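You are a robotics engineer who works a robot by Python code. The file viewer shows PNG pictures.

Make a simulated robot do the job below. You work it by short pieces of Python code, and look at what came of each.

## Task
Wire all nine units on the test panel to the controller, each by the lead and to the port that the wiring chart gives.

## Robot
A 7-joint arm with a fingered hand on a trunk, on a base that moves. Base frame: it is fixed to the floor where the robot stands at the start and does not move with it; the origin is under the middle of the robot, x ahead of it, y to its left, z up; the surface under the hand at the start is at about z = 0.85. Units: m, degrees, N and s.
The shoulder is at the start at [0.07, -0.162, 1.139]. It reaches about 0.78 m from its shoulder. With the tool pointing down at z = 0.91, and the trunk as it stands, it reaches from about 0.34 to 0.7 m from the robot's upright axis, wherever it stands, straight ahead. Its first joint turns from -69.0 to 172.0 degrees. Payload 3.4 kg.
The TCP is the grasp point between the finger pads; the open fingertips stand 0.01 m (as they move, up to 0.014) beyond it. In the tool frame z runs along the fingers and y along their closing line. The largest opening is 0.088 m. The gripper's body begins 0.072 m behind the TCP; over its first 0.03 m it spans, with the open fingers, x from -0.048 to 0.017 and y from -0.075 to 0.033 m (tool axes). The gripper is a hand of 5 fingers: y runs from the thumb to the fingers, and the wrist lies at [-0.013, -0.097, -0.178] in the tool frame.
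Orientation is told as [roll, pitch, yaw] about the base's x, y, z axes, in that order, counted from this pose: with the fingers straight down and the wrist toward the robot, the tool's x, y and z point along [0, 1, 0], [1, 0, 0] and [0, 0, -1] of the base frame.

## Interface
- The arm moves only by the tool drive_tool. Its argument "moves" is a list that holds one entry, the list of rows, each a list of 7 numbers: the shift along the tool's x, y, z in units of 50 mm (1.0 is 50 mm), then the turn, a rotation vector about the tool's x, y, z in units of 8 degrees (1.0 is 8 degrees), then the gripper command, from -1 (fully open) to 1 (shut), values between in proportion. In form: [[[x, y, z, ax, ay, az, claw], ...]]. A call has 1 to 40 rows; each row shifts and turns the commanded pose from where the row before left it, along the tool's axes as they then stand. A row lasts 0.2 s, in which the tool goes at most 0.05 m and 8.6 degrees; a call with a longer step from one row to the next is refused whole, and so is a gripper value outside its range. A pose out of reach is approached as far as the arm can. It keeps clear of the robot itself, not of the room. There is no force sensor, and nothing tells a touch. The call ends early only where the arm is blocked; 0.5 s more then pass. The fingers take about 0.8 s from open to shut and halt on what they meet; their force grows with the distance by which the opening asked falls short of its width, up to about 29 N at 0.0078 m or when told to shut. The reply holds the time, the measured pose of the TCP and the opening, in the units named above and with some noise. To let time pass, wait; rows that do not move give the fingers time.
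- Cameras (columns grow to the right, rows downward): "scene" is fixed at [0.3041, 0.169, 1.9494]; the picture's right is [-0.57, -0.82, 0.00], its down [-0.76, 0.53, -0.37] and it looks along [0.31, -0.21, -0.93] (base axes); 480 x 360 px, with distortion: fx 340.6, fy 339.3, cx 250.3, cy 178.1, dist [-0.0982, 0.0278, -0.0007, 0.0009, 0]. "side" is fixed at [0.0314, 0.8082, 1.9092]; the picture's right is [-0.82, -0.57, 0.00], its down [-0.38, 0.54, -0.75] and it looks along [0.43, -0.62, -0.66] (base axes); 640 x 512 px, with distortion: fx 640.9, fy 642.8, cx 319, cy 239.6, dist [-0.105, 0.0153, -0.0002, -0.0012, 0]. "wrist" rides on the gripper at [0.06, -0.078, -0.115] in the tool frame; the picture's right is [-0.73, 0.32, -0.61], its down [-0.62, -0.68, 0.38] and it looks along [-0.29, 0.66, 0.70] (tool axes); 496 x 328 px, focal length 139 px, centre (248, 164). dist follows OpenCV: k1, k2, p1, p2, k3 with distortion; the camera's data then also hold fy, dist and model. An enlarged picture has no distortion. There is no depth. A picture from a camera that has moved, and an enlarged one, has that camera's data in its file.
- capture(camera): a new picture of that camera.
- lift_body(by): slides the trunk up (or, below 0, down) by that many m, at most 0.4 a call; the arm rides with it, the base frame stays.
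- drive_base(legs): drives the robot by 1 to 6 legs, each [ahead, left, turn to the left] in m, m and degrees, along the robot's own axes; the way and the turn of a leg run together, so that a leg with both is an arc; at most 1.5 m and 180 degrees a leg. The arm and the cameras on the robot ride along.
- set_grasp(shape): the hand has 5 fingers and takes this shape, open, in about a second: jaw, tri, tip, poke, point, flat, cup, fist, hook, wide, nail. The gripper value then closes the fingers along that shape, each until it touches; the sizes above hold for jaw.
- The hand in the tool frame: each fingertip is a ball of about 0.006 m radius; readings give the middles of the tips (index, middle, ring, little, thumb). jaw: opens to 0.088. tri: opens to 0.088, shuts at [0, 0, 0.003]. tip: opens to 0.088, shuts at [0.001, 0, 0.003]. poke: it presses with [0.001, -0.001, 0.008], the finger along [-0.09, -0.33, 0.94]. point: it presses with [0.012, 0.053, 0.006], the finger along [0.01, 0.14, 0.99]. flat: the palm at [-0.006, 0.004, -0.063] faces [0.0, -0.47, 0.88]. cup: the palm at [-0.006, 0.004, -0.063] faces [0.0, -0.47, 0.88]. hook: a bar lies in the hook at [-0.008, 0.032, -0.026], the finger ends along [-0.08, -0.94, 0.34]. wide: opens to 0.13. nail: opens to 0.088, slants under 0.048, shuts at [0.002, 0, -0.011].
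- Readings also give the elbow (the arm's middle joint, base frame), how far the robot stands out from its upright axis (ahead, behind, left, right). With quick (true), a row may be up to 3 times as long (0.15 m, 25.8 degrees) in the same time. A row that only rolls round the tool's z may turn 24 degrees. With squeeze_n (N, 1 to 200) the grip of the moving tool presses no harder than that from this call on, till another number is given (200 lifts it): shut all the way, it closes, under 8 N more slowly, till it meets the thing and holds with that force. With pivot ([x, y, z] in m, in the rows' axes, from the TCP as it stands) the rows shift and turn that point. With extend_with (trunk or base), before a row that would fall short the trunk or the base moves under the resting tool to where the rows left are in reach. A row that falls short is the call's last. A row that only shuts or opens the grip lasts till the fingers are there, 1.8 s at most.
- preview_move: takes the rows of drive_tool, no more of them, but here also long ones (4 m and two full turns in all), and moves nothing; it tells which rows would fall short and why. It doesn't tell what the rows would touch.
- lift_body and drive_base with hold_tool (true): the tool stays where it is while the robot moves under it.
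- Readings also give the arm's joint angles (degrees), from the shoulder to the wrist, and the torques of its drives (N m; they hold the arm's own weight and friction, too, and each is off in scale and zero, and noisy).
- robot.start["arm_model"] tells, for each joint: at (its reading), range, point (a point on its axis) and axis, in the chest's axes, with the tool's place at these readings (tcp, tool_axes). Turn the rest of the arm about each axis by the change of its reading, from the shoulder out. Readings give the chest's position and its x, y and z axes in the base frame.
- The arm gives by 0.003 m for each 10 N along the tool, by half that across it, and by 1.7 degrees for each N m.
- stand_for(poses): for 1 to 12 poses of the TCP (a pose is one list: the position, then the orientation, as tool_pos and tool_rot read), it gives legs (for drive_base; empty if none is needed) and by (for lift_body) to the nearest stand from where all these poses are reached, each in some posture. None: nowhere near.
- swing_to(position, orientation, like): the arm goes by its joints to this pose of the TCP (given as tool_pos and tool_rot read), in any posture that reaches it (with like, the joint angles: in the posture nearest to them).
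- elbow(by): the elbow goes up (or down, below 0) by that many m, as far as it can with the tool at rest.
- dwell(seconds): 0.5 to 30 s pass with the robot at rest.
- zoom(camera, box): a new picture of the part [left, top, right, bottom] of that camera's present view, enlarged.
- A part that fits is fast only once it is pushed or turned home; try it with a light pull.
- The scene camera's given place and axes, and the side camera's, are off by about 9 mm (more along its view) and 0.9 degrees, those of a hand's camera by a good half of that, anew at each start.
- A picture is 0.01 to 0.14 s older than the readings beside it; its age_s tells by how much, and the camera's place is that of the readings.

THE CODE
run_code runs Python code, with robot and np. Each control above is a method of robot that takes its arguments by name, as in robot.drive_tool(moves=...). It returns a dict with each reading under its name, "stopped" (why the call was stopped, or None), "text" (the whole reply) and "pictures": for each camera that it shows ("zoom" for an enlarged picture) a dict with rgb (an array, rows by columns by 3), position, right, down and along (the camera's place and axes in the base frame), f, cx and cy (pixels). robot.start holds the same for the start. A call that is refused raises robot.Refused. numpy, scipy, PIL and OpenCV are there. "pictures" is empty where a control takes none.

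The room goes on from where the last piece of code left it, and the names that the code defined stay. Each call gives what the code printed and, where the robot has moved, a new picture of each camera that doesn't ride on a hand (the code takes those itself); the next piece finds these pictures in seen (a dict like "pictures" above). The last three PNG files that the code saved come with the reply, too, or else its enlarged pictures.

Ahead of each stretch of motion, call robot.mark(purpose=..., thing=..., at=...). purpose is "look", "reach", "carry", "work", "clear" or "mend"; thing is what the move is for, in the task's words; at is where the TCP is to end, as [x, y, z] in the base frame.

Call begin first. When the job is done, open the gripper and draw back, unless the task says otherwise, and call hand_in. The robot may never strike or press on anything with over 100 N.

Request:
begin()

```text
The code runs in /workdir/runs/start0.
t: 0.0
tool_pos: [0.4871, -0.2517, 1.2636]
tool_rot: [0.1, 0.1, 0.0]
width: 0.0876
shape: jaw
fingertips: [[0.0054, 0.049, 0.0017], [-0.009, 0.0497, 0.0028], [-0.0233, 0.0507, -0.0008], [-0.036, 0.0481, -0.0152], [-0.0009, -0.0496, 0.0011]]
joint angles: [-15.9, 137.8, 38.8, 87.6, 119.4, -69.7, 27.7]
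joint torques: [5.13, 5.3, 4.16, -3.69, -0.15, 0.45, -0.01]
elbow: [0.155, -0.3565, 1.3623]
trunk travel left (down, up): [-0.625, 0.315]
robot x, y, heading: [-0.0019, -0.0024, 0.2]
stands out: [0.551, 0.261, 0.261, 0.435]
chest position: [-0.0007, -0.002, 1.1378]
chest axes: [[1.0, 0.0, -0.0004], [0.0, 1.0, 0.0019], [0.0004, -0.0019, 1.0]]
at 0 s; pictures: scene, side
```

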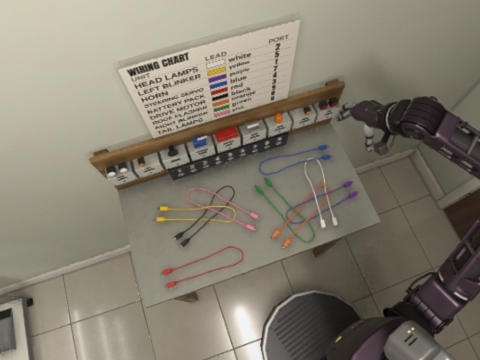

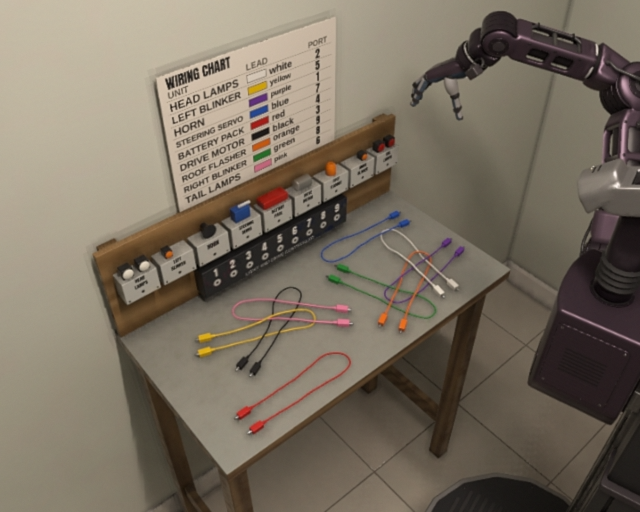

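```python
import json
from PIL import Image
print(robot.start.keys())
print(robot.start['arm_model'])
for k,p in robot.start['pictures'].items():
    print(k,{a:b for a,b in p.items() if a!='rgb'})
def save(p,name):
    Image.fromarray(p['rgb']).save(name)
r=robot.zoom(camera='side',box=[150,10,350,210]);save(r['pictures']['zoom'],'a.png')
print({a:b for a,b in r['pictures']['zoom'].items() if a!='rgb'}, r['pictures']['zoom']['rgb'].shape)
r=robot.zoom(camera='side',box=[100,190,260,320]);save(r['pictures']['zoom'],'b.png')
r=robot.zoom(camera='side',box=[250,120,410,250]);save(r['pictures']['zoom'],'c.png')
```

```text
dict_keys(['stopped', 'text', 't', 'tool_pos', 'tool_rot', 'width', 'shape', 'fingertips', 'joint angles', 'joint torques', 'elbow', 'trunk travel left (down, up)', 'robot x, y, heading', 'stands out', 'chest position', 'chest axes', 'pictures', 'arm_model'])
{'at': [-15.85, 137.75, 38.85, 87.59, 119.42, -69.7, 27.73], 'range': [[-66.0, 170.0], [-23.0, 147.0], [-147.0, 147.0], [2.0, 144.0], [-164.0, 164.0], [-81.0, 81.0], [-172.0, 172.0]], 'point': [[0.0696, -0.093, 0.0002], [0.0696, -0.1595, 0.0003], [0.0883, -0.2217, 0.0664], [0.1566, -0.3536, 0.2262], [0.2342, -0.3368, 0.2649], [0.389, -0.2594, 0.3043], [0.4221, -0.2596, 0.2604]], 'axis': [[0.0, -1.0, 0.0019], [-0.9621, 0.0005, 0.2728], [0.2019, -0.671, 0.7134], [-0.4606, 0.5778, 0.6738], [0.872, 0.4361, 0.2222], [0.3704, -0.8848, 0.2828], [0.6025, -0.0028, -0.7981]], 'slides': [False, False, False, False, False, False, False], 'tcp': [0.486, -0.2474, 0.1266], 'tool_axes': [[0.0011, 1.0, -0.0027], [1.0, -0.0011, 0.0009], [0.0009, -0.0028, -1.0]]}
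scene {'position': array([0.3041, 0.169 , 1.9494]), 'right': array([-0.5692, -0.8222,  0.    ]), 'down': array([-0.7629,  0.5281, -0.3731]), 'along': array([ 0.3068, -0.2124, -0.9278]), 'f': 340.6, 'cx': 250.3, 'cy': 178.1, 'fy': 339.3, 'dist': array([-0.0982,  0.0278, -0.0007,  0.0009,  0.    ]), 'model': 'radial', 'age_s': 0.075}
wrist {'position': array([ 0.4082, -0.1933,  1.38  ]), 'right': array([ 0.3214, -0.7264,  0.6075]), 'down': array([-0.6824, -0.6224, -0.3833]), 'along': array([ 0.6566, -0.2913, -0.6957]), 'f': 138.9, 'cx': 248.0, 'cy': 164.0, 'age_s': 0.049}
side {'position': array([0.0314, 0.8082, 1.9092]), 'right': array([-0.8225, -0.5688,  0.    ]), 'down': array([-0.3754,  0.5429, -0.7512]), 'along': array([ 0.4273, -0.6178, -0.6601]), 'f': 640.9, 'cx': 319.0, 'cy': 239.6, 'fy': 642.8, 'dist': array([-0.105 ,  0.0153, -0.0002, -0.0012,  0.    ]), 'model': 'radial', 'age_s': 0.062}
{'position': array([0.0314, 0.8082, 1.9092]), 'right': array([-0.8225, -0.5688,  0.    ]), 'down': array([-0.3754,  0.5429, -0.7512]), 'along': array([ 0.4273, -0.6178, -0.6601]), 'f': 1607.9, 'cx': 496.5, 'cy': 585.9, 'age_s': 0.062} (512, 640, 3)
at 0 s; pictures: a.png, b.png, c.png
```

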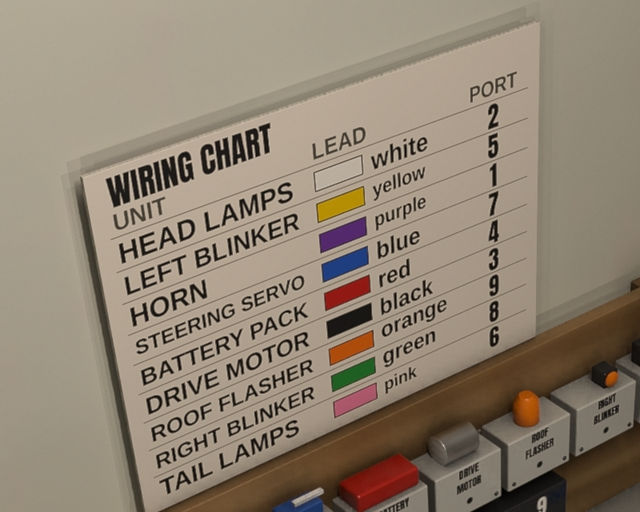

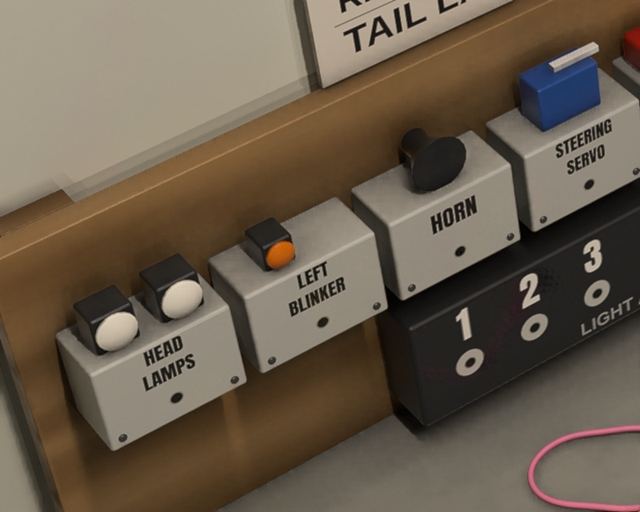

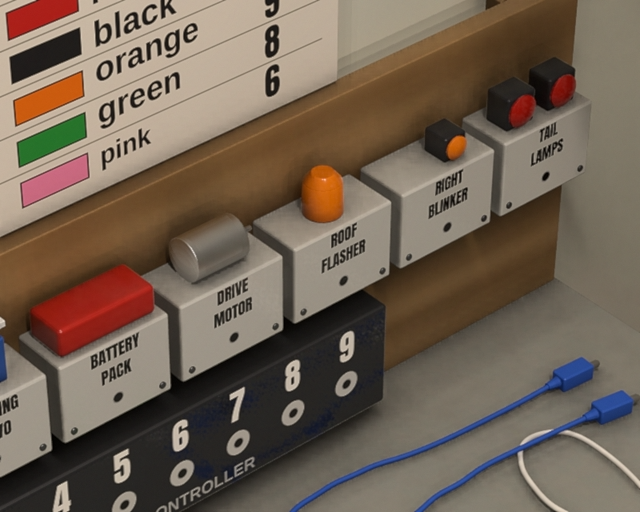

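```python
r=robot.zoom(camera='side',box=[300,190,480,340]);save(r['pictures']['zoom'],'a.png')
r=robot.zoom(camera='side',box=[180,270,370,440]);save(r['pictures']['zoom'],'b.png')
r=robot.capture(camera='wrist');save(r['pictures']['wrist'],'c.png')
```

```text
at 0 s; pictures: a.png, b.png, c.png
```

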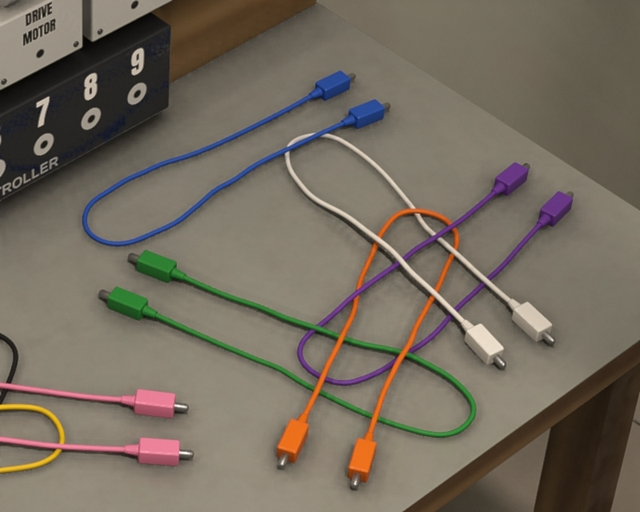

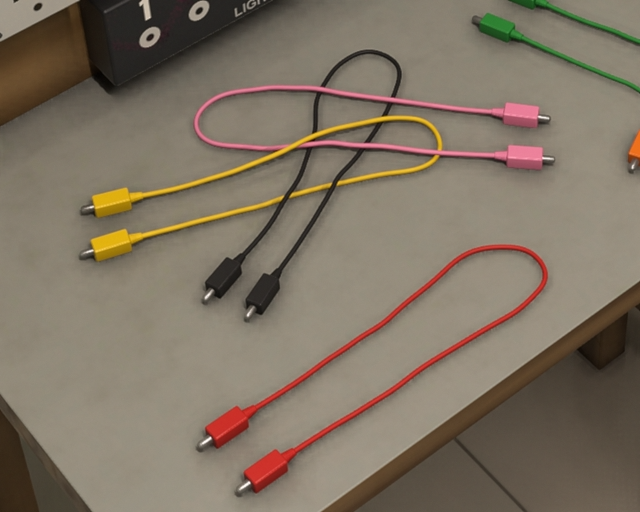

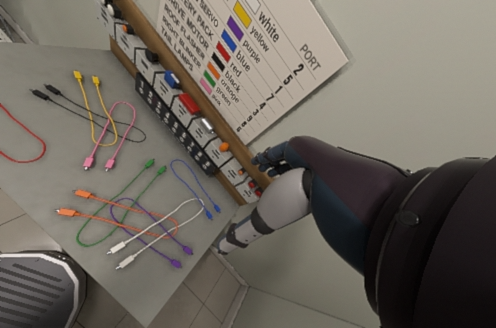

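```python
r=robot.zoom(camera='scene',box=[240,130,380,260]);save(r['pictures']['zoom'],'a.png')
r=robot.zoom(camera='scene',box=[140,175,280,300]);save(r['pictures']['zoom'],'b.png')
r=robot.zoom(camera='scene',box=[90,70,360,220]);save(r['pictures']['zoom'],'c.png')
```

```text
at 0 s; pictures: a.png, b.png, c.png
```

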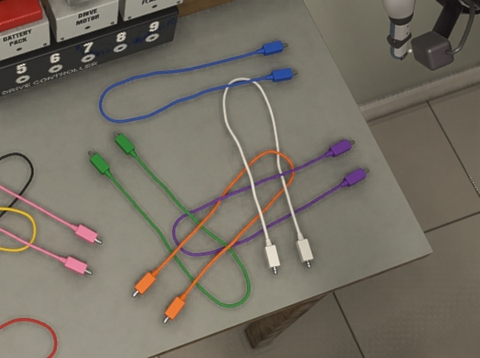

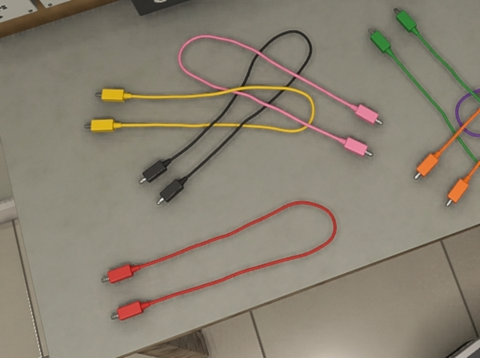

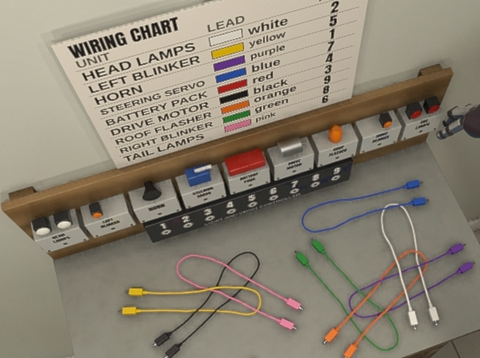

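```python
import cv2, pickle, os
from scipy.spatial.transform import Rotation as Rot
from scipy.optimize import least_squares
np.set_printoptions(precision=4,suppress=True,linewidth=160)
PICS={}
def zm(cam,box,name=None):
    r=robot.zoom(camera=cam,box=[float(b) for b in box]); p=r['pictures']['zoom']; p['cam']=cam
    p['read']={k:v for k,v in r.items() if k not in('pictures','text')}
    if name: PICS[name]=p
    return p
def ray(p,u,v):
    if 'dist' in p:
        K=np.array([[p['f'],0,p['cx']],[0,p['fy'],p['cy']],[0,0,1]])
        x,y=cv2.undistortPoints(np.array([[[u,v]]],float),K,p['dist'])[0,0]
    else:
        x=(u-p['cx'])/p['f'];y=(v-p['cy'])/p['f']
    d=p['along']+x*p['right']+y*p['down']
    return p['position'],d/np.linalg.norm(d)
def onz(p,u,v,z):
    o,d=ray(p,u,v);return o+d*(z-o[2])/d[2]
def tri(rays):
    A=np.zeros((3,3));b=np.zeros(3)
    for o,d in rays:
        M=np.eye(3)-np.outer(d,d);A+=M;b+=M@o
    x=np.linalg.solve(A,b)
    return x,[np.linalg.norm(np.cross(x-o,d)) for o,d in rays]
def up(p,name,s=2):
    im=Image.fromarray(p['rgb'] if isinstance(p,dict) else p);im.resize((int(im.width*s),int(im.height*s)),Image.BICUBIC).save(name)
p=zm('side',[200,225,300,305],'s_ports1');up(p,'a.png')
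p=zm('side',[215,375,305,447],'s_red');up(p,'b.png')
p=zm('scene',[150,250,210,295],'c_red');up(p,'c.png')
print(p['read'])
```

```text
{'stopped': None, '7.59 times; it has an f, cx and cy of its own': ''}
at 0 s; pictures: a.png, b.png, c.png
```

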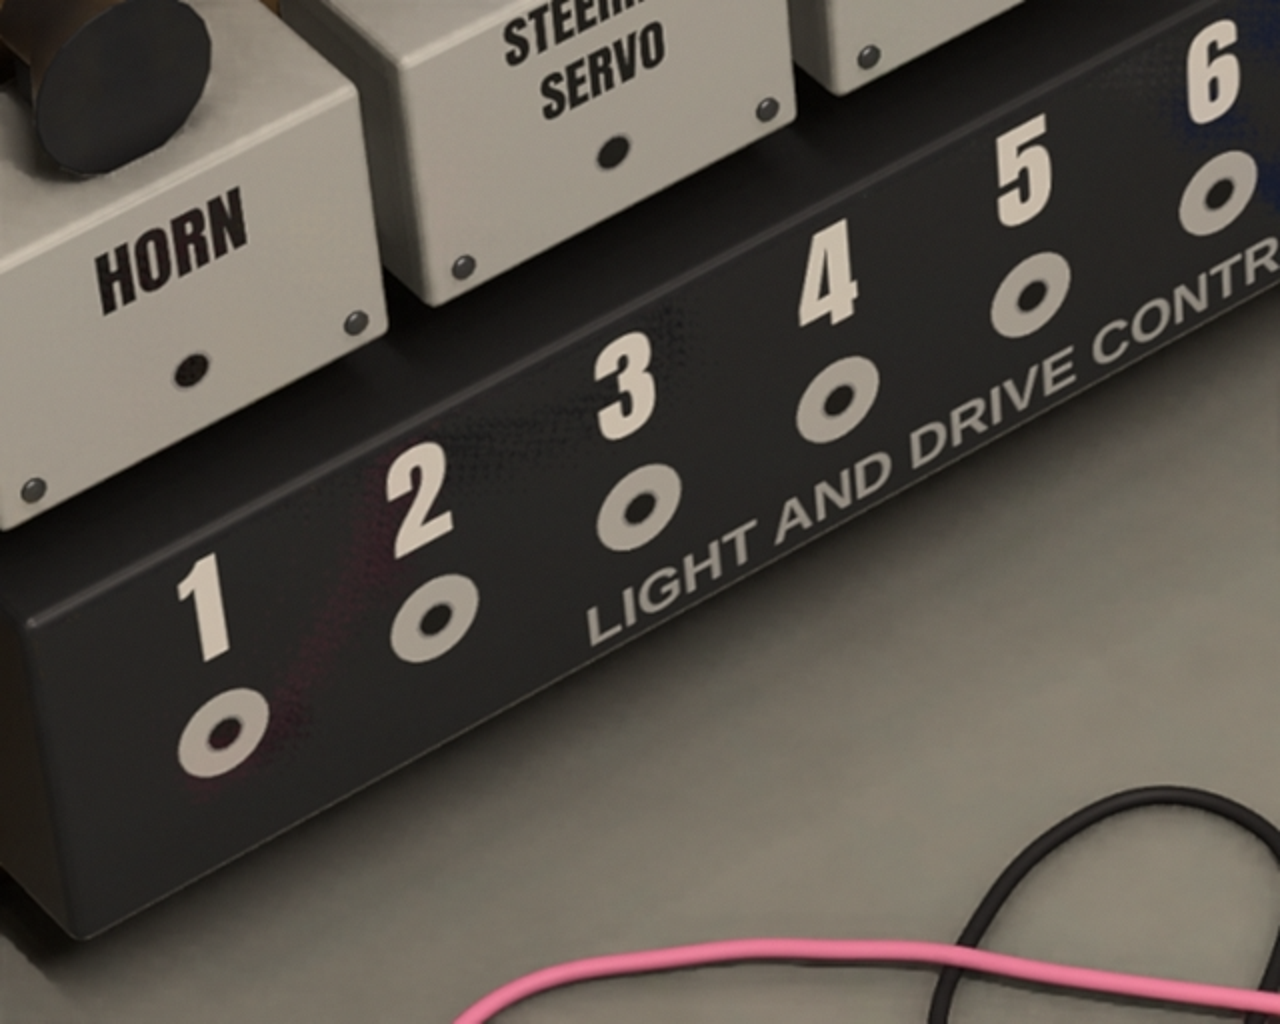

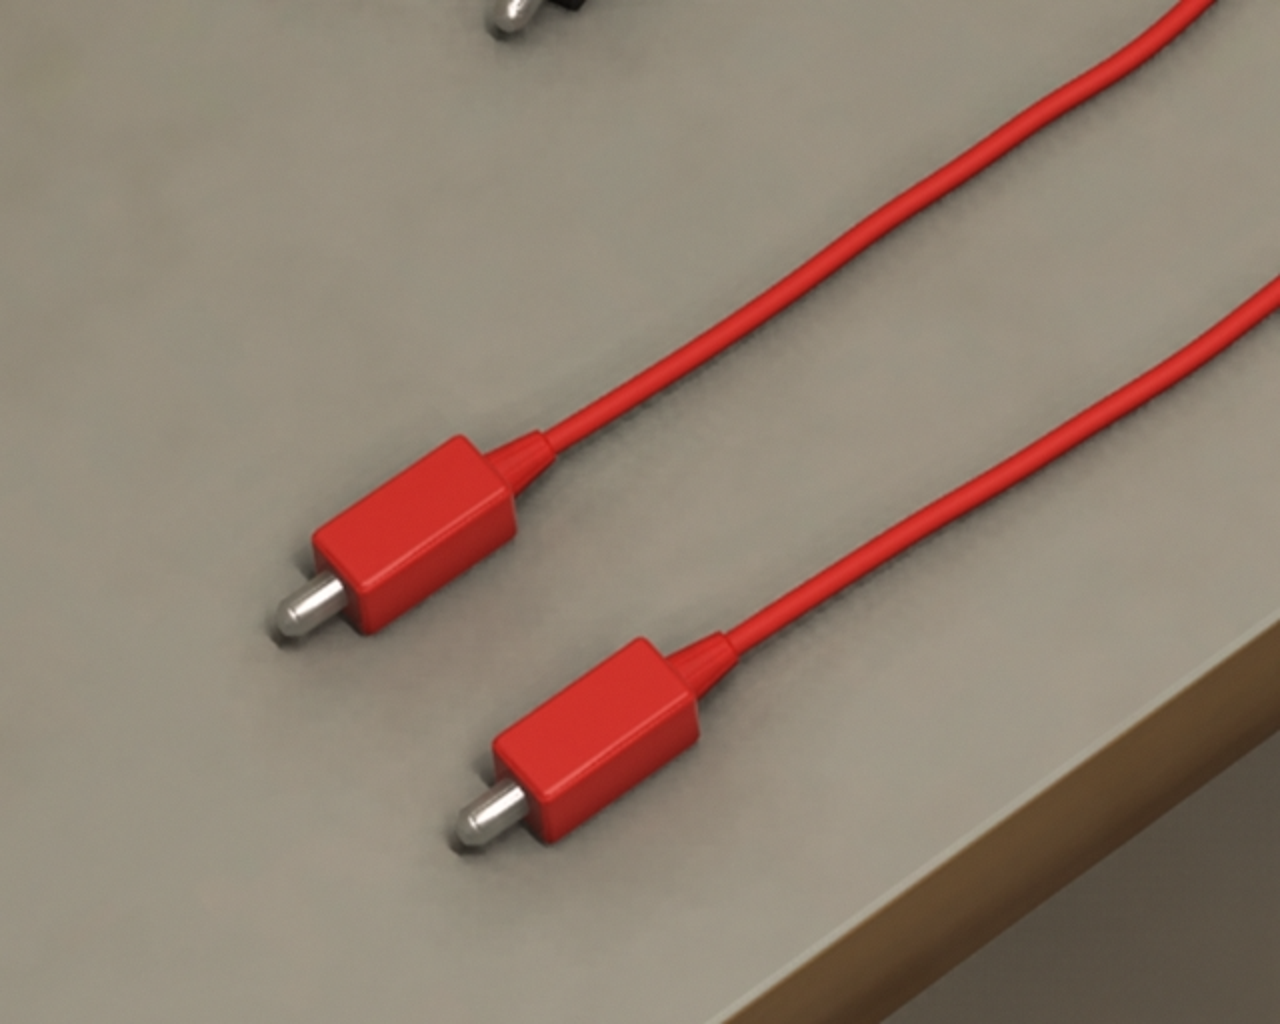

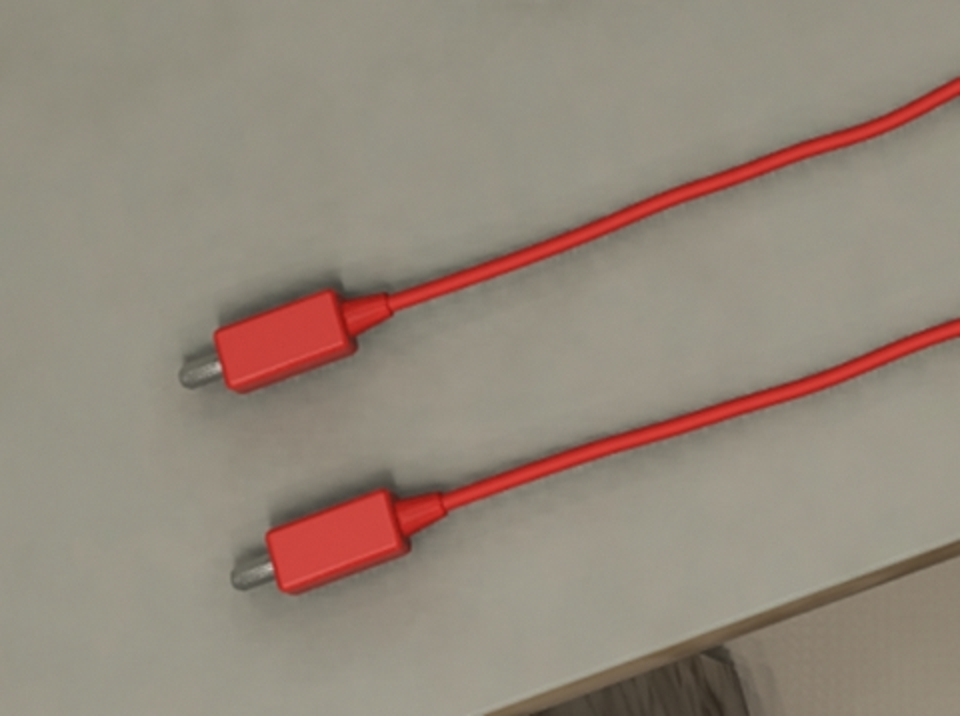

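```python
SZ={'side':(640,512),'scene':(480,360),'wrist':(496,328)}
F0={'side':640.9,'scene':340.6,'wrist':138.9}
def mosaic(cam,box,z=6.0,name=None,ov=0.85):
    W,H=SZ[cam];w,h=W/z,H/z
    nx=max(1,int(np.ceil((box[2]-box[0]-w)/(w*ov)))+1);ny=max(1,int(np.ceil((box[3]-box[1]-h)/(h*ov)))+1)
    xs=np.linspace(box[0],box[2]-w,nx) if nx>1 else [min(max((box[0]+box[2]-w)/2,0),W-w)]
    ys=np.linspace(box[1],box[3]-h,ny) if ny>1 else [min(max((box[1]+box[3]-h)/2,0),H-h)]
    ps=[zm(cam,[x,y,x+w,y+h]) for y in ys for x in xs]
    f=F0[cam]*z
    x0=min(-p['cx']/p['f'] for p in ps);y0=min(-p['cy']/p['f'] for p in ps)
    x1=max((W-p['cx'])/p['f'] for p in ps);y1=max((H-p['cy'])/p['f'] for p in ps)
    OW,OH=int((x1-x0)*f),int((y1-y0)*f);cx,cy=-x0*f,-y0*f
    acc=np.zeros((OH,OW,3),np.float32);wt=np.zeros((OH,OW),np.float32)
    m=np.zeros((H,W),np.float32);m[2:-2,2:-2]=1
    for p in ps:
        s=f/p['f'];M=np.array([[s,0,cx-s*p['cx']],[0,s,cy-s*p['cy']]])
        mm=cv2.warpAffine(m,M,(OW,OH))
        acc+=cv2.warpAffine(p['rgb'].astype(np.float32),M,(OW,OH),flags=cv2.INTER_CUBIC)*mm[...,None];wt+=mm
    o={k:np.mean([p[k] for p in ps],0) for k in('position','right','down','along')}
    o.update(f=f,cx=cx,cy=cy,cam=cam,rgb=np.clip(acc/np.maximum(wt,1e-3)[...,None],0,255).astype(np.uint8))
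    o['spread']=np.std([p['position'] for p in ps],0)
    if name:PICS[name]=o
    return o
import time
t0=time.time()
S0=mosaic('side',[90,110,520,480],name='S0');C0=mosaic('scene',[85,75,390,315],name='C0');W0=mosaic('wrist',[0,0,290,328],name='W0')
print(time.time()-t0,S0['rgb'].shape,C0['rgb'].shape,W0['rgb'].shape,W0['spread'])
up(S0,'a.png',0.5);up(C0,'b.png',0.7);up(W0,'c.png',0.7)
```

```text
71.11656379699707 (2270, 2659, 3) (1501, 1906, 3) (1967, 1739, 3) [0. 0. 0.]
at 0 s; pictures: a.png, b.png, c.png
```

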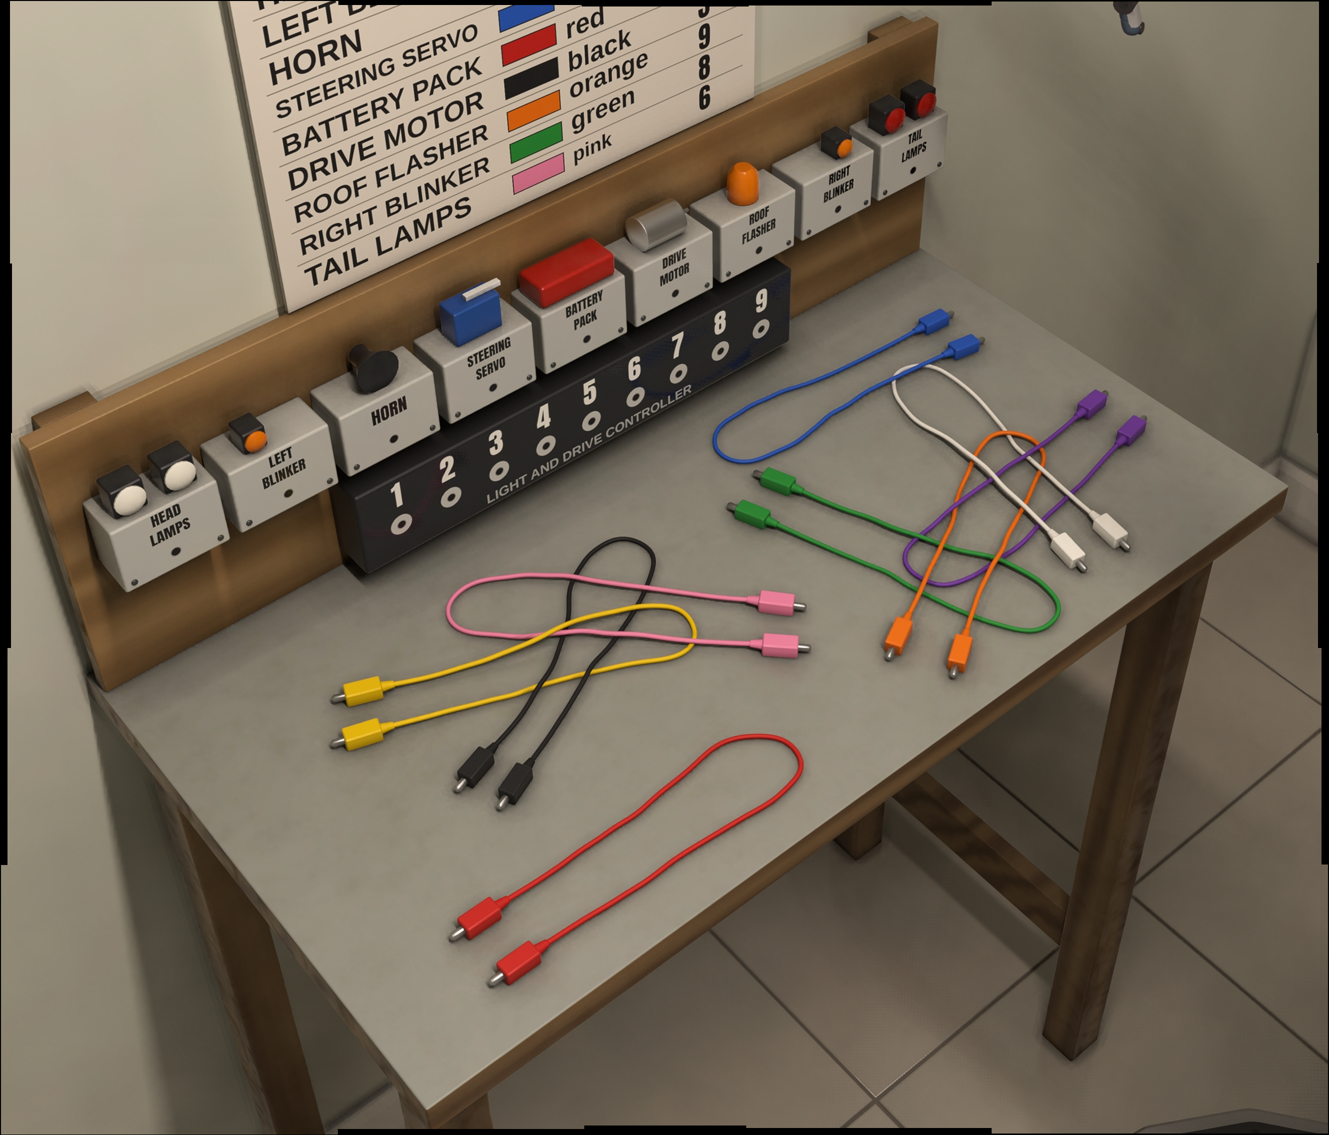

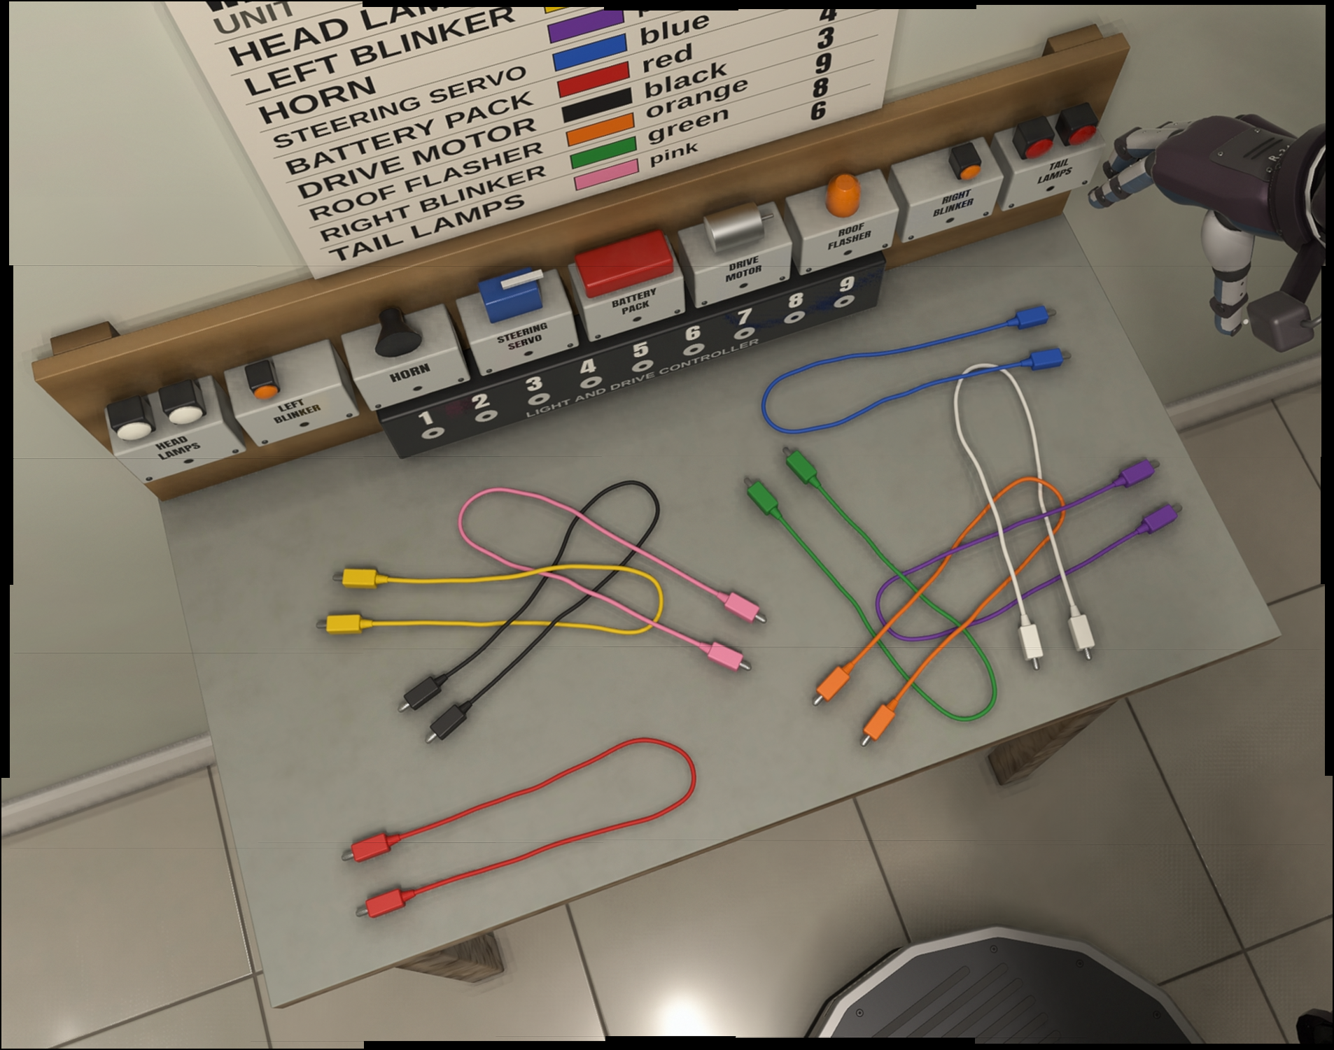

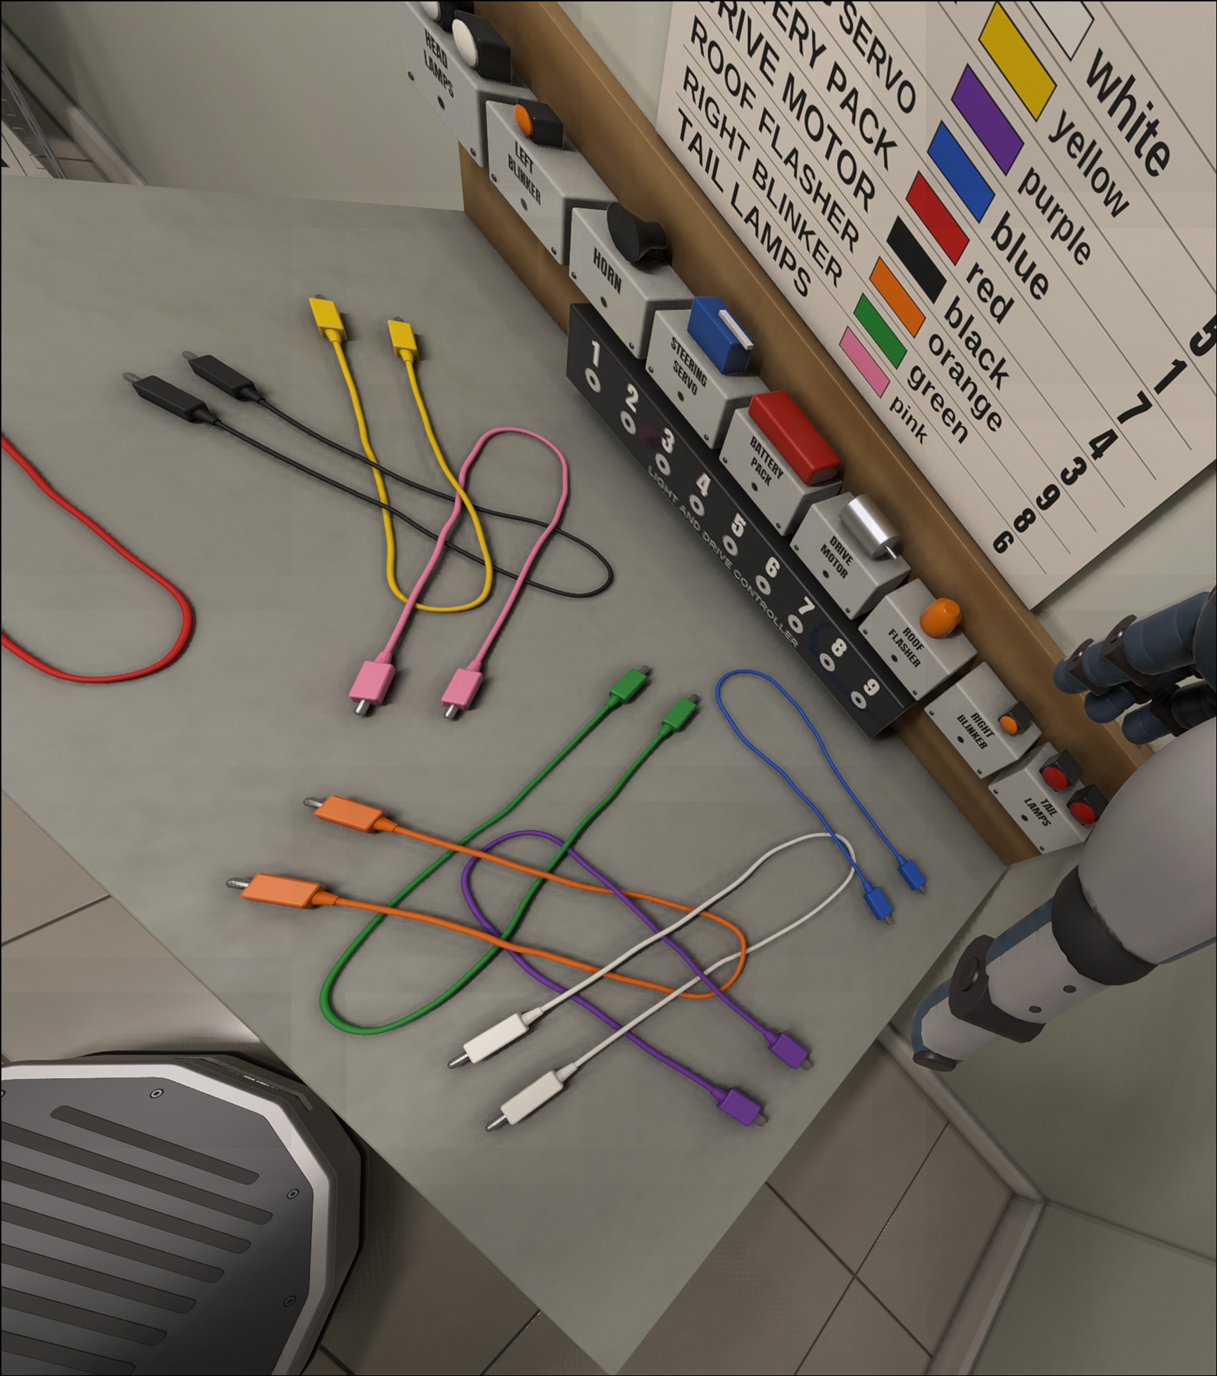

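```python
def blob(p,u,v,rad=14,dark=True):
    # centre of the dark spot nearest (u,v)
    g=cv2.cvtColor(p['rgb'],cv2.COLOR_RGB2GRAY).astype(np.float32)
    for it in range(2):
        x0,y0=int(round(u))-rad,int(round(v))-rad
        s=g[y0:y0+2*rad+1,x0:x0+2*rad+1]
        sb=cv2.GaussianBlur(s,(0,0),0.8)
        lo=np.percentile(sb[rad-4:rad+5,rad-4:rad+5],5);hi=np.percentile(sb,85)
        m=(sb<(lo+hi)/2).astype(np.uint8)
        n,l,st,c=cv2.connectedComponentsWithStats(m,connectivity=4)
        best=None
        for i in range(1,n):
            x,y,w,h,a=st[i]
            if x==0 or y==0 or x+w==m.shape[1] or y+h==m.shape[0] or a<4: continue
            d=np.hypot(c[i][0]-rad,c[i][1]-rad)
            if best is None or d<best[0]:best=(d,i)
        if best is None:return None
        mk=cv2.dilate((l==best[1]).astype(np.uint8),np.ones((3,3)))
        w=np.clip((hi*0.8+lo*0.2-sb)/((hi-lo)*0.6),0,1)*mk
        yy,xx=np.mgrid[:s.shape[0],:s.shape[1]]
        u,v=x0+(w*xx).sum()/w.sum(),y0+(w*yy).sum()/w.sum()
    return np.array([u,v])
gS=dict(U1=(176,551),U2=(288,493),U3=(394,438),U4=(493,387),U5=(587,339),U6=(675,293),U7=(759,250),U8=(838,209),U9=(913,170),P1=(401,524),P2=(451,497),P3=(499,471),P4=(546,445),P5=(591,421),P6=(636,397),P7=(678,373),P8=(720,351),P9=(761,329))
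gC=dict(U1=(188,458),U2=(304,423),U3=(418,388),U4=(529,353),U5=(637,319),U6=(745,286),U7=(848,254),U8=(950,222),U9=(1050,191),P1=(433,433),P2=(486,416),P3=(539,399),P4=(591,382),P5=(642,366),P6=(693,349),P7=(744,333),P8=(794,317),P9=(844,301))
gW=dict(U1=(441,102),U2=(524,204),U3=(604,302),U4=(681,396),U5=(755,489),U6=(826,577),U7=(895,660),U8=(961,740),U9=(1026,820),P1=(593,380),P2=(628,423),P3=(663,464),P4=(697,505),P5=(730,545),P6=(763,584),P7=(796,623),P8=(827,662),P9=(859,700))
OBS=[]
for nm,g,s in(('S0',gS,0.5),('C0',gC,0.7),('W0',gW,0.7)):
    for k,(u,v) in g.items():
        b=blob(PICS[nm],u/s,v/s,rad=14)
        print(nm,k,None if b is None else (b,b-np.array([u/s,v/s])))
        if b is not None:OBS.append((nm,k,b))
for k in gS:
    x,e=tri([ray(PICS[n],*b) for n,kk,b in OBS if kk==k]);print(k,x,np.array(e))
```

```text
S0 U1 (array([ 351.7337, 1102.6403]), array([-0.2663,  0.6403]))
S0 U2 (array([576.7254, 986.4264]), array([0.7254, 0.4264]))
S0 U3 (array([787.7915, 877.4472]), array([-0.2085,  1.4472]))
S0 U4 (array([986.2878, 774.7485]), array([0.2878, 0.7485]))
S0 U5 (array([1173.843,  677.72 ]), array([-0.157, -0.28 ]))
S0 U6 (array([1350.8374,  586.3199]), array([0.8374, 0.3199]))
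S0 U7 (array([1518.1203,  499.9375]), array([ 0.1203, -0.0625]))
S0 U8 (array([1676.3737,  417.962 ]), array([ 0.3737, -0.038 ]))
S0 U9 (array([1826.5386,  340.298 ]), array([0.5386, 0.298 ]))
S0 P1 (array([ 803.4522, 1048.3291]), array([1.4522, 0.3291]))
S0 P2 (array([902.7085, 994.5183]), array([0.7085, 0.5183]))
S0 P3 (array([998.855 , 942.3598]), array([0.855 , 0.3598]))
S0 P4 (array([1092.3971,  891.4962]), array([0.3971, 1.4962]))
S0 P5 (array([1183.603 ,  842.1671]), array([1.603 , 0.1671]))
S0 P6 (array([1271.884 ,  794.0774]), array([-0.116 ,  0.0774]))
S0 P7 (array([1357.7394,  747.3745]), array([1.7394, 1.3745]))
S0 P8 (array([1441.4139,  701.9812]), array([ 1.4139, -0.0188]))
S0 P9 (array([1522.6467,  657.8602]), array([ 0.6467, -0.1398]))
C0 U1 (array([269.2536, 658.7379]), array([0.6822, 4.4522]))
C0 U2 (array([434.4756, 606.2602]), array([0.1899, 1.9744]))
C0 U3 (array([596.2778, 554.9288]), array([-0.865 ,  0.6431]))
C0 U4 (array([754.692 , 504.7884]), array([-1.0223,  0.5027]))
C0 U5 (array([909.9309, 455.7816]), array([-0.0691,  0.0673]))
C0 U6 (array([1062.046 ,  407.7818]), array([-2.2397, -0.7896]))
C0 U7 (array([1210.943 ,  360.6433]), array([-0.4855, -2.2138]))
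C0 U8 (array([1357.0287,  314.441 ]), array([-0.1141, -2.7019]))
C0 U9 (array([1500.2384,  269.1599]), array([ 0.2384, -3.6972]))
C0 P1 (array([618.7121, 619.0477]), array([0.1406, 0.4763]))
C0 P2 (array([694.6979, 594.9339]), array([0.4121, 0.6481]))
C0 P3 (array([769.8254, 570.7641]), array([-0.1746,  0.7641]))
C0 P4 (array([844.3063, 546.6739]), array([0.0206, 0.9596]))
C0 P5 (array([918.1096, 523.2387]), array([0.9668, 0.3815]))
C0 P6 (array([991.0544, 499.772 ]), array([1.0544, 1.2006]))
C0 P7 (array([1063.3546,  476.5217]), array([0.4975, 0.8074]))
C0 P8 (array([1134.9659,  453.6169]), array([0.6802, 0.7598]))
C0 P9 (array([1205.7436,  430.8958]), array([0.0293, 0.8958]))
W0 U1 (array([629.9355, 146.3195]), array([-0.0645,  0.6053]))
W0 U2 (array([748.3978, 291.6773]), array([-0.1736,  0.2488]))
W0 U3 (array([862.3506, 431.4444]), array([-0.5065,  0.0158]))
W0 U4 (array([972.2617, 566.0496]), array([-0.5954,  0.3353]))
W0 U5 (array([1077.8125,  695.5292]), array([-0.7589, -3.0422]))
W0 U6 (array([1179.5244,  820.2971]), array([-0.4756, -3.9886]))
W0 U7 (array([1277.5692,  940.6262]), array([-1.0022, -2.231 ]))
W0 U8 (array([1372.1584, 1056.732 ]), array([-0.6988, -0.4109]))
W0 U9 (array([1463.5462, 1168.8442]), array([-2.1681, -2.5844]))
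W0 P1 (array([846.3243, 543.3193]), array([-0.8186,  0.4621]))
W0 P2 (array([896.4649, 603.9298]), array([-0.6779, -0.3559]))
W0 P3 (array([946.069, 663.442]), array([-1.0739,  0.5848]))
W0 P4 (array([994.7318, 722.002 ]), array([-0.9824,  0.5734]))
W0 P5 (array([1042.398 ,  779.6353]), array([-0.4591,  1.0638]))
W0 P6 (array([1089.4939,  836.1382]), array([-0.5061,  1.8525]))
W0 P7 (array([1135.7725,  891.7827]), array([-1.3704,  1.7827]))
W0 P8 (array([1181.208 ,  946.5696]), array([-0.2205,  0.8553]))
W0 P9 (array([1225.9046, 1000.4299]), array([-1.2382,  0.4299]))
U1 [0.8397 0.2714 0.9786] [0.0023 0.0026 0.0023]
U2 [0.8167 0.1881 0.9791] [0.0025 0.0027 0.002 ]
U3 [0.7937 0.1049 0.9795] [0.0027 0.0029 0.0018]
U4 [0.7709 0.0217 0.9797] [0.003  0.0032 0.0018]
U5 [ 0.748  -0.0615  0.98  ] [0.0032 0.0037 0.0017]
U6 [ 0.7252 -0.1447  0.9801] [0.0035 0.0043 0.0018]
U7 [ 0.7025 -0.228   0.9801] [0.0037 0.0049 0.002 ]
U8 [ 0.6797 -0.3113  0.9801] [0.0038 0.0057 0.0024]
U9 [ 0.6567 -0.3944  0.9806] [0.0038 0.0064 0.0031]
P1 [0.7949 0.1088 0.8954] [0.003  0.0032 0.0019]
P2 [0.7831 0.0662 0.8956] [0.003  0.0033 0.0019]
P3 [0.7714 0.0236 0.8957] [0.0032 0.0035 0.0018]
P4 [ 0.7598 -0.019   0.8958] [0.0033 0.0037 0.0017]
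P5 [ 0.7479 -0.0616  0.8959] [0.0034 0.004  0.0017]
P6 [ 0.7363 -0.1042  0.896 ] [0.0036 0.0043 0.0018]
P7 [ 0.7247 -0.1469  0.896 ] [0.0037 0.0046 0.0018]
P8 [ 0.713  -0.1895  0.896 ] [0.0038 0.0049 0.0019]
P9 [ 0.7014 -0.2322  0.8959] [0.0039 0.0053 0.002 ]
at 0 s; pictures: none, as the robot has not moved
```

```python
for i in range(3):
    r=robot.capture(camera='wrist');p=r['pictures']['wrist'];print(r['text'],p['position'],p['along'])
r=robot.preview_move(moves=[[[0,0,1,0,0,0,-1]]]);print(r['text']);print(r.keys())
print(robot.start['text'])
print([m for m in dir(robot) if not m.startswith('_')])
```

```text
taken [ 0.4082 -0.1933  1.38  ] [ 0.6566 -0.2913 -0.6957]
taken [ 0.4082 -0.1933  1.38  ] [ 0.6566 -0.2913 -0.6957]
taken [ 0.4082 -0.1933  1.38  ] [ 0.6566 -0.2913 -0.6957]
every row is in reach
fingertips at the last pose, as now bent (base frame): [[0.536, -0.246, 1.212], [0.537, -0.26, 1.211], [0.537, -0.274, 1.214], [0.534, -0.287, 1.23], [0.437, -0.251, 1.213]]
dict_keys(['stopped', 'text', 'every row is in reach', 'fingertips at the last pose, as now bent (base frame)', 'pictures'])
t: 0.0
tool_pos: [0.4871, -0.2517, 1.2636]
tool_rot: [0.1, 0.1, 0.0]
width: 0.0876
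shape: jaw
fingertips: [[0.0054, 0.049, 0.0017], [-0.009, 0.0497, 0.0028], [-0.0233, 0.0507, -0.0008], [-0.036, 0.0481, -0.0152], [-0.0009, -0.0496, 0.0011]]
joint angles: [-15.9, 137.8, 38.8, 87.6, 119.4, -69.7, 27.7]
joint torques: [5.13, 5.3, 4.16, -3.69, -0.15, 0.45, -0.01]
elbow: [0.155, -0.3565, 1.3623]
trunk travel left (down, up): [-0.625, 0.315]
robot x, y, heading: [-0.0019, -0.0024, 0.2]
stands out: [0.551, 0.261, 0.261, 0.435]
chest position: [-0.0007, -0.002, 1.1378]
chest axes: [[1.0, 0.0, -0.0004], [0.0, 1.0, 0.0019], [0.0004, -0.0019, 1.0]]
['Refused', 'start']
at 0 s; pictures: scene, side
```

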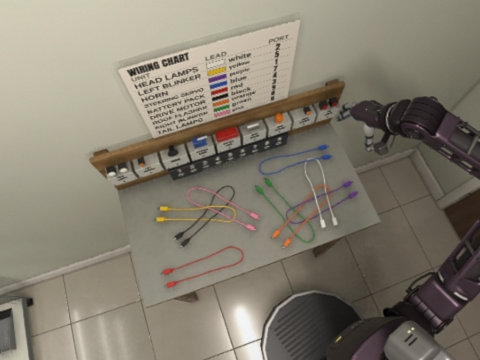

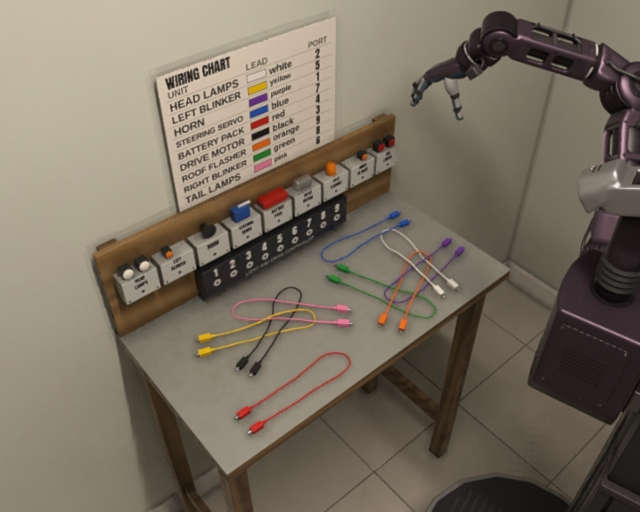

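```python
def tool_R(rot):
    R0=np.array([[0,1,0],[1,0,0],[0,0,-1.]]).T
    return Rot.from_euler('xyz',rot,degrees=True).as_matrix()@R0
def tool_rot(R):
    R0=np.array([[0,1,0],[1,0,0],[0,0,-1.]]).T
    return Rot.from_matrix(R@R0.T).as_euler('xyz',degrees=True)
def camR(p):
    R=np.array([p['right'],p['down'],p['along']]).T
    U,_,Vt=np.linalg.svd(R);return U@Vt
CAL={c:np.zeros(6) for c in SZ}   # rotvec(3), shift(3) in the camera's own axes
def campose(p,cal=None):
    c=(cal or CAL)[p['cam']];R=camR(p)
    R2=R@Rot.from_rotvec(c[:3]).as_matrix();o=p['position']+R@c[3:]
    e=p.get('extra')
    if e is not None:
        R2=R2@Rot.from_rotvec(e[:3]).as_matrix();o=o+R@e[3:]
    return R2,o
def proj(p,X,cal=None):
    R,o=campose(p,cal);Y=(np.asarray(X)-o)@R
    return np.stack([p['cx']+p['f']*Y[...,0]/Y[...,2],p['cy']+p['f']*Y[...,1]/Y[...,2]],-1)
def ray(p,u,v):
    R,o=campose(p);d=R@np.array([(u-p['cx'])/p['f'],(v-p['cy'])/p['f'],1]);return o,d/np.linalg.norm(d)
def sockets(q):
    x,y,z,yaw,sp,su,dz,dn,dt=q
    n=np.array([np.cos(yaw),np.sin(yaw),0]);t=np.array([np.sin(yaw),-np.cos(yaw),0]);c=np.array([x,y,z]);S={}
    for i in range(1,10):
        S['P%d'%i]=c+t*sp*(i-5);S['U%d'%i]=c+t*(su*(i-5)+dt)+n*dn+[0,0,dz]
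    return S
PAN=np.array([0.748,-0.0616,0.896,np.radians(-15.4),0.0442,0.0863,0.084,0,0])
man={'TFL':{'S0':(428/.5,1106/.5),'C0':(274/.7,1007/.7)},'TFR':{'S0':(1287/.5,486/.5),'C0':(1281/.7,635/.7)}}
def res(x):
    cal={c:x[6*i:6*i+6] for i,c in enumerate(SZ)};S=sockets(x[18:27]);r=[]
    for n,k,b in OBS:r+=list((proj(PICS[n],S[k],cal)-b)/0.3)
    for j,(k,d) in enumerate(man.items()):
        X=np.r_[x[28+2*j:30+2*j],x[27]]
        for n,b in d.items():r+=list((proj(PICS[n],X,cal)-b)/2)
    for c in SZ:
        s=0.55 if c=='wrist' else 1
        r+=list(cal[c][:3]/np.radians(0.55*s))+list(cal[c][3:]/(np.array([0.004,0.004,0.007])*s))
    return np.array(r)
s=least_squares(res,np.r_[np.zeros(18),PAN,0.85,0.4,0.45,0.2,-0.4],x_scale=0.01)
print(s.cost,np.abs(s.fun).max());x=s.x
for i,c in enumerate(SZ):CAL[c]=x[6*i:6*i+6];print(c,np.degrees(CAL[c][:3]),CAL[c][3:])
PAN=x[18:27];print(PAN,np.degrees(PAN[3]),x[27:]);ZT=x[27]
print(np.sqrt(np.diag(np.linalg.inv(s.jac.T@s.jac)))[18:])
p=PICS['s_red']
P=[onz(p,u/2,v/2,ZT+0.013) for u,v in[(311,540),(460,433),(515,493),(366,590)]]
print(P,[np.linalg.norm(P[i]-P[i-1]) for i in range(4)])
print(onz(p,366/2,636/2,ZT),onz(p,280/2,628/2,ZT+.0065),onz(p,550/2,441/2,ZT+.0065))
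```

```text
8.011450993878302 1.0177118648574408
side [ 0.0168 -0.0571  0.127 ] [-0.0013 -0.0014  0.0052]
scene [0.1102 0.2843 0.3062] [-0.0016  0.0027 -0.0066]
wrist [ 0.3073 -0.3079  0.0165] [0.0003 0.0006 0.0008]
[ 0.7459 -0.0606  0.9003 -0.2681  0.044   0.0861  0.0831  0.0002  0.    ] -15.360425338704939 [ 0.8498  0.4973  0.4286  0.2822 -0.3544]
[0.0039 0.0025 0.0046 0.0033 0.0002 0.0005 0.0005 0.0003 0.0001 0.0048 0.0037 0.0033 0.0035 0.0032]
[array([0.5588, 0.3277, 0.8628]), array([0.553 , 0.303 , 0.8628]), array([0.5407, 0.3062, 0.8628]), array([0.5476, 0.3295, 0.8628])] [np.float64(0.011356490792016586), np.float64(0.0253565210130396), np.float64(0.012712012601605083), np.float64(0.024309919495036626)]
[0.5493 0.3291 0.8498] [0.5566 0.3377 0.8563] [0.5451 0.2938 0.8563]
at 0 s; pictures: none, as the robot has not moved
```

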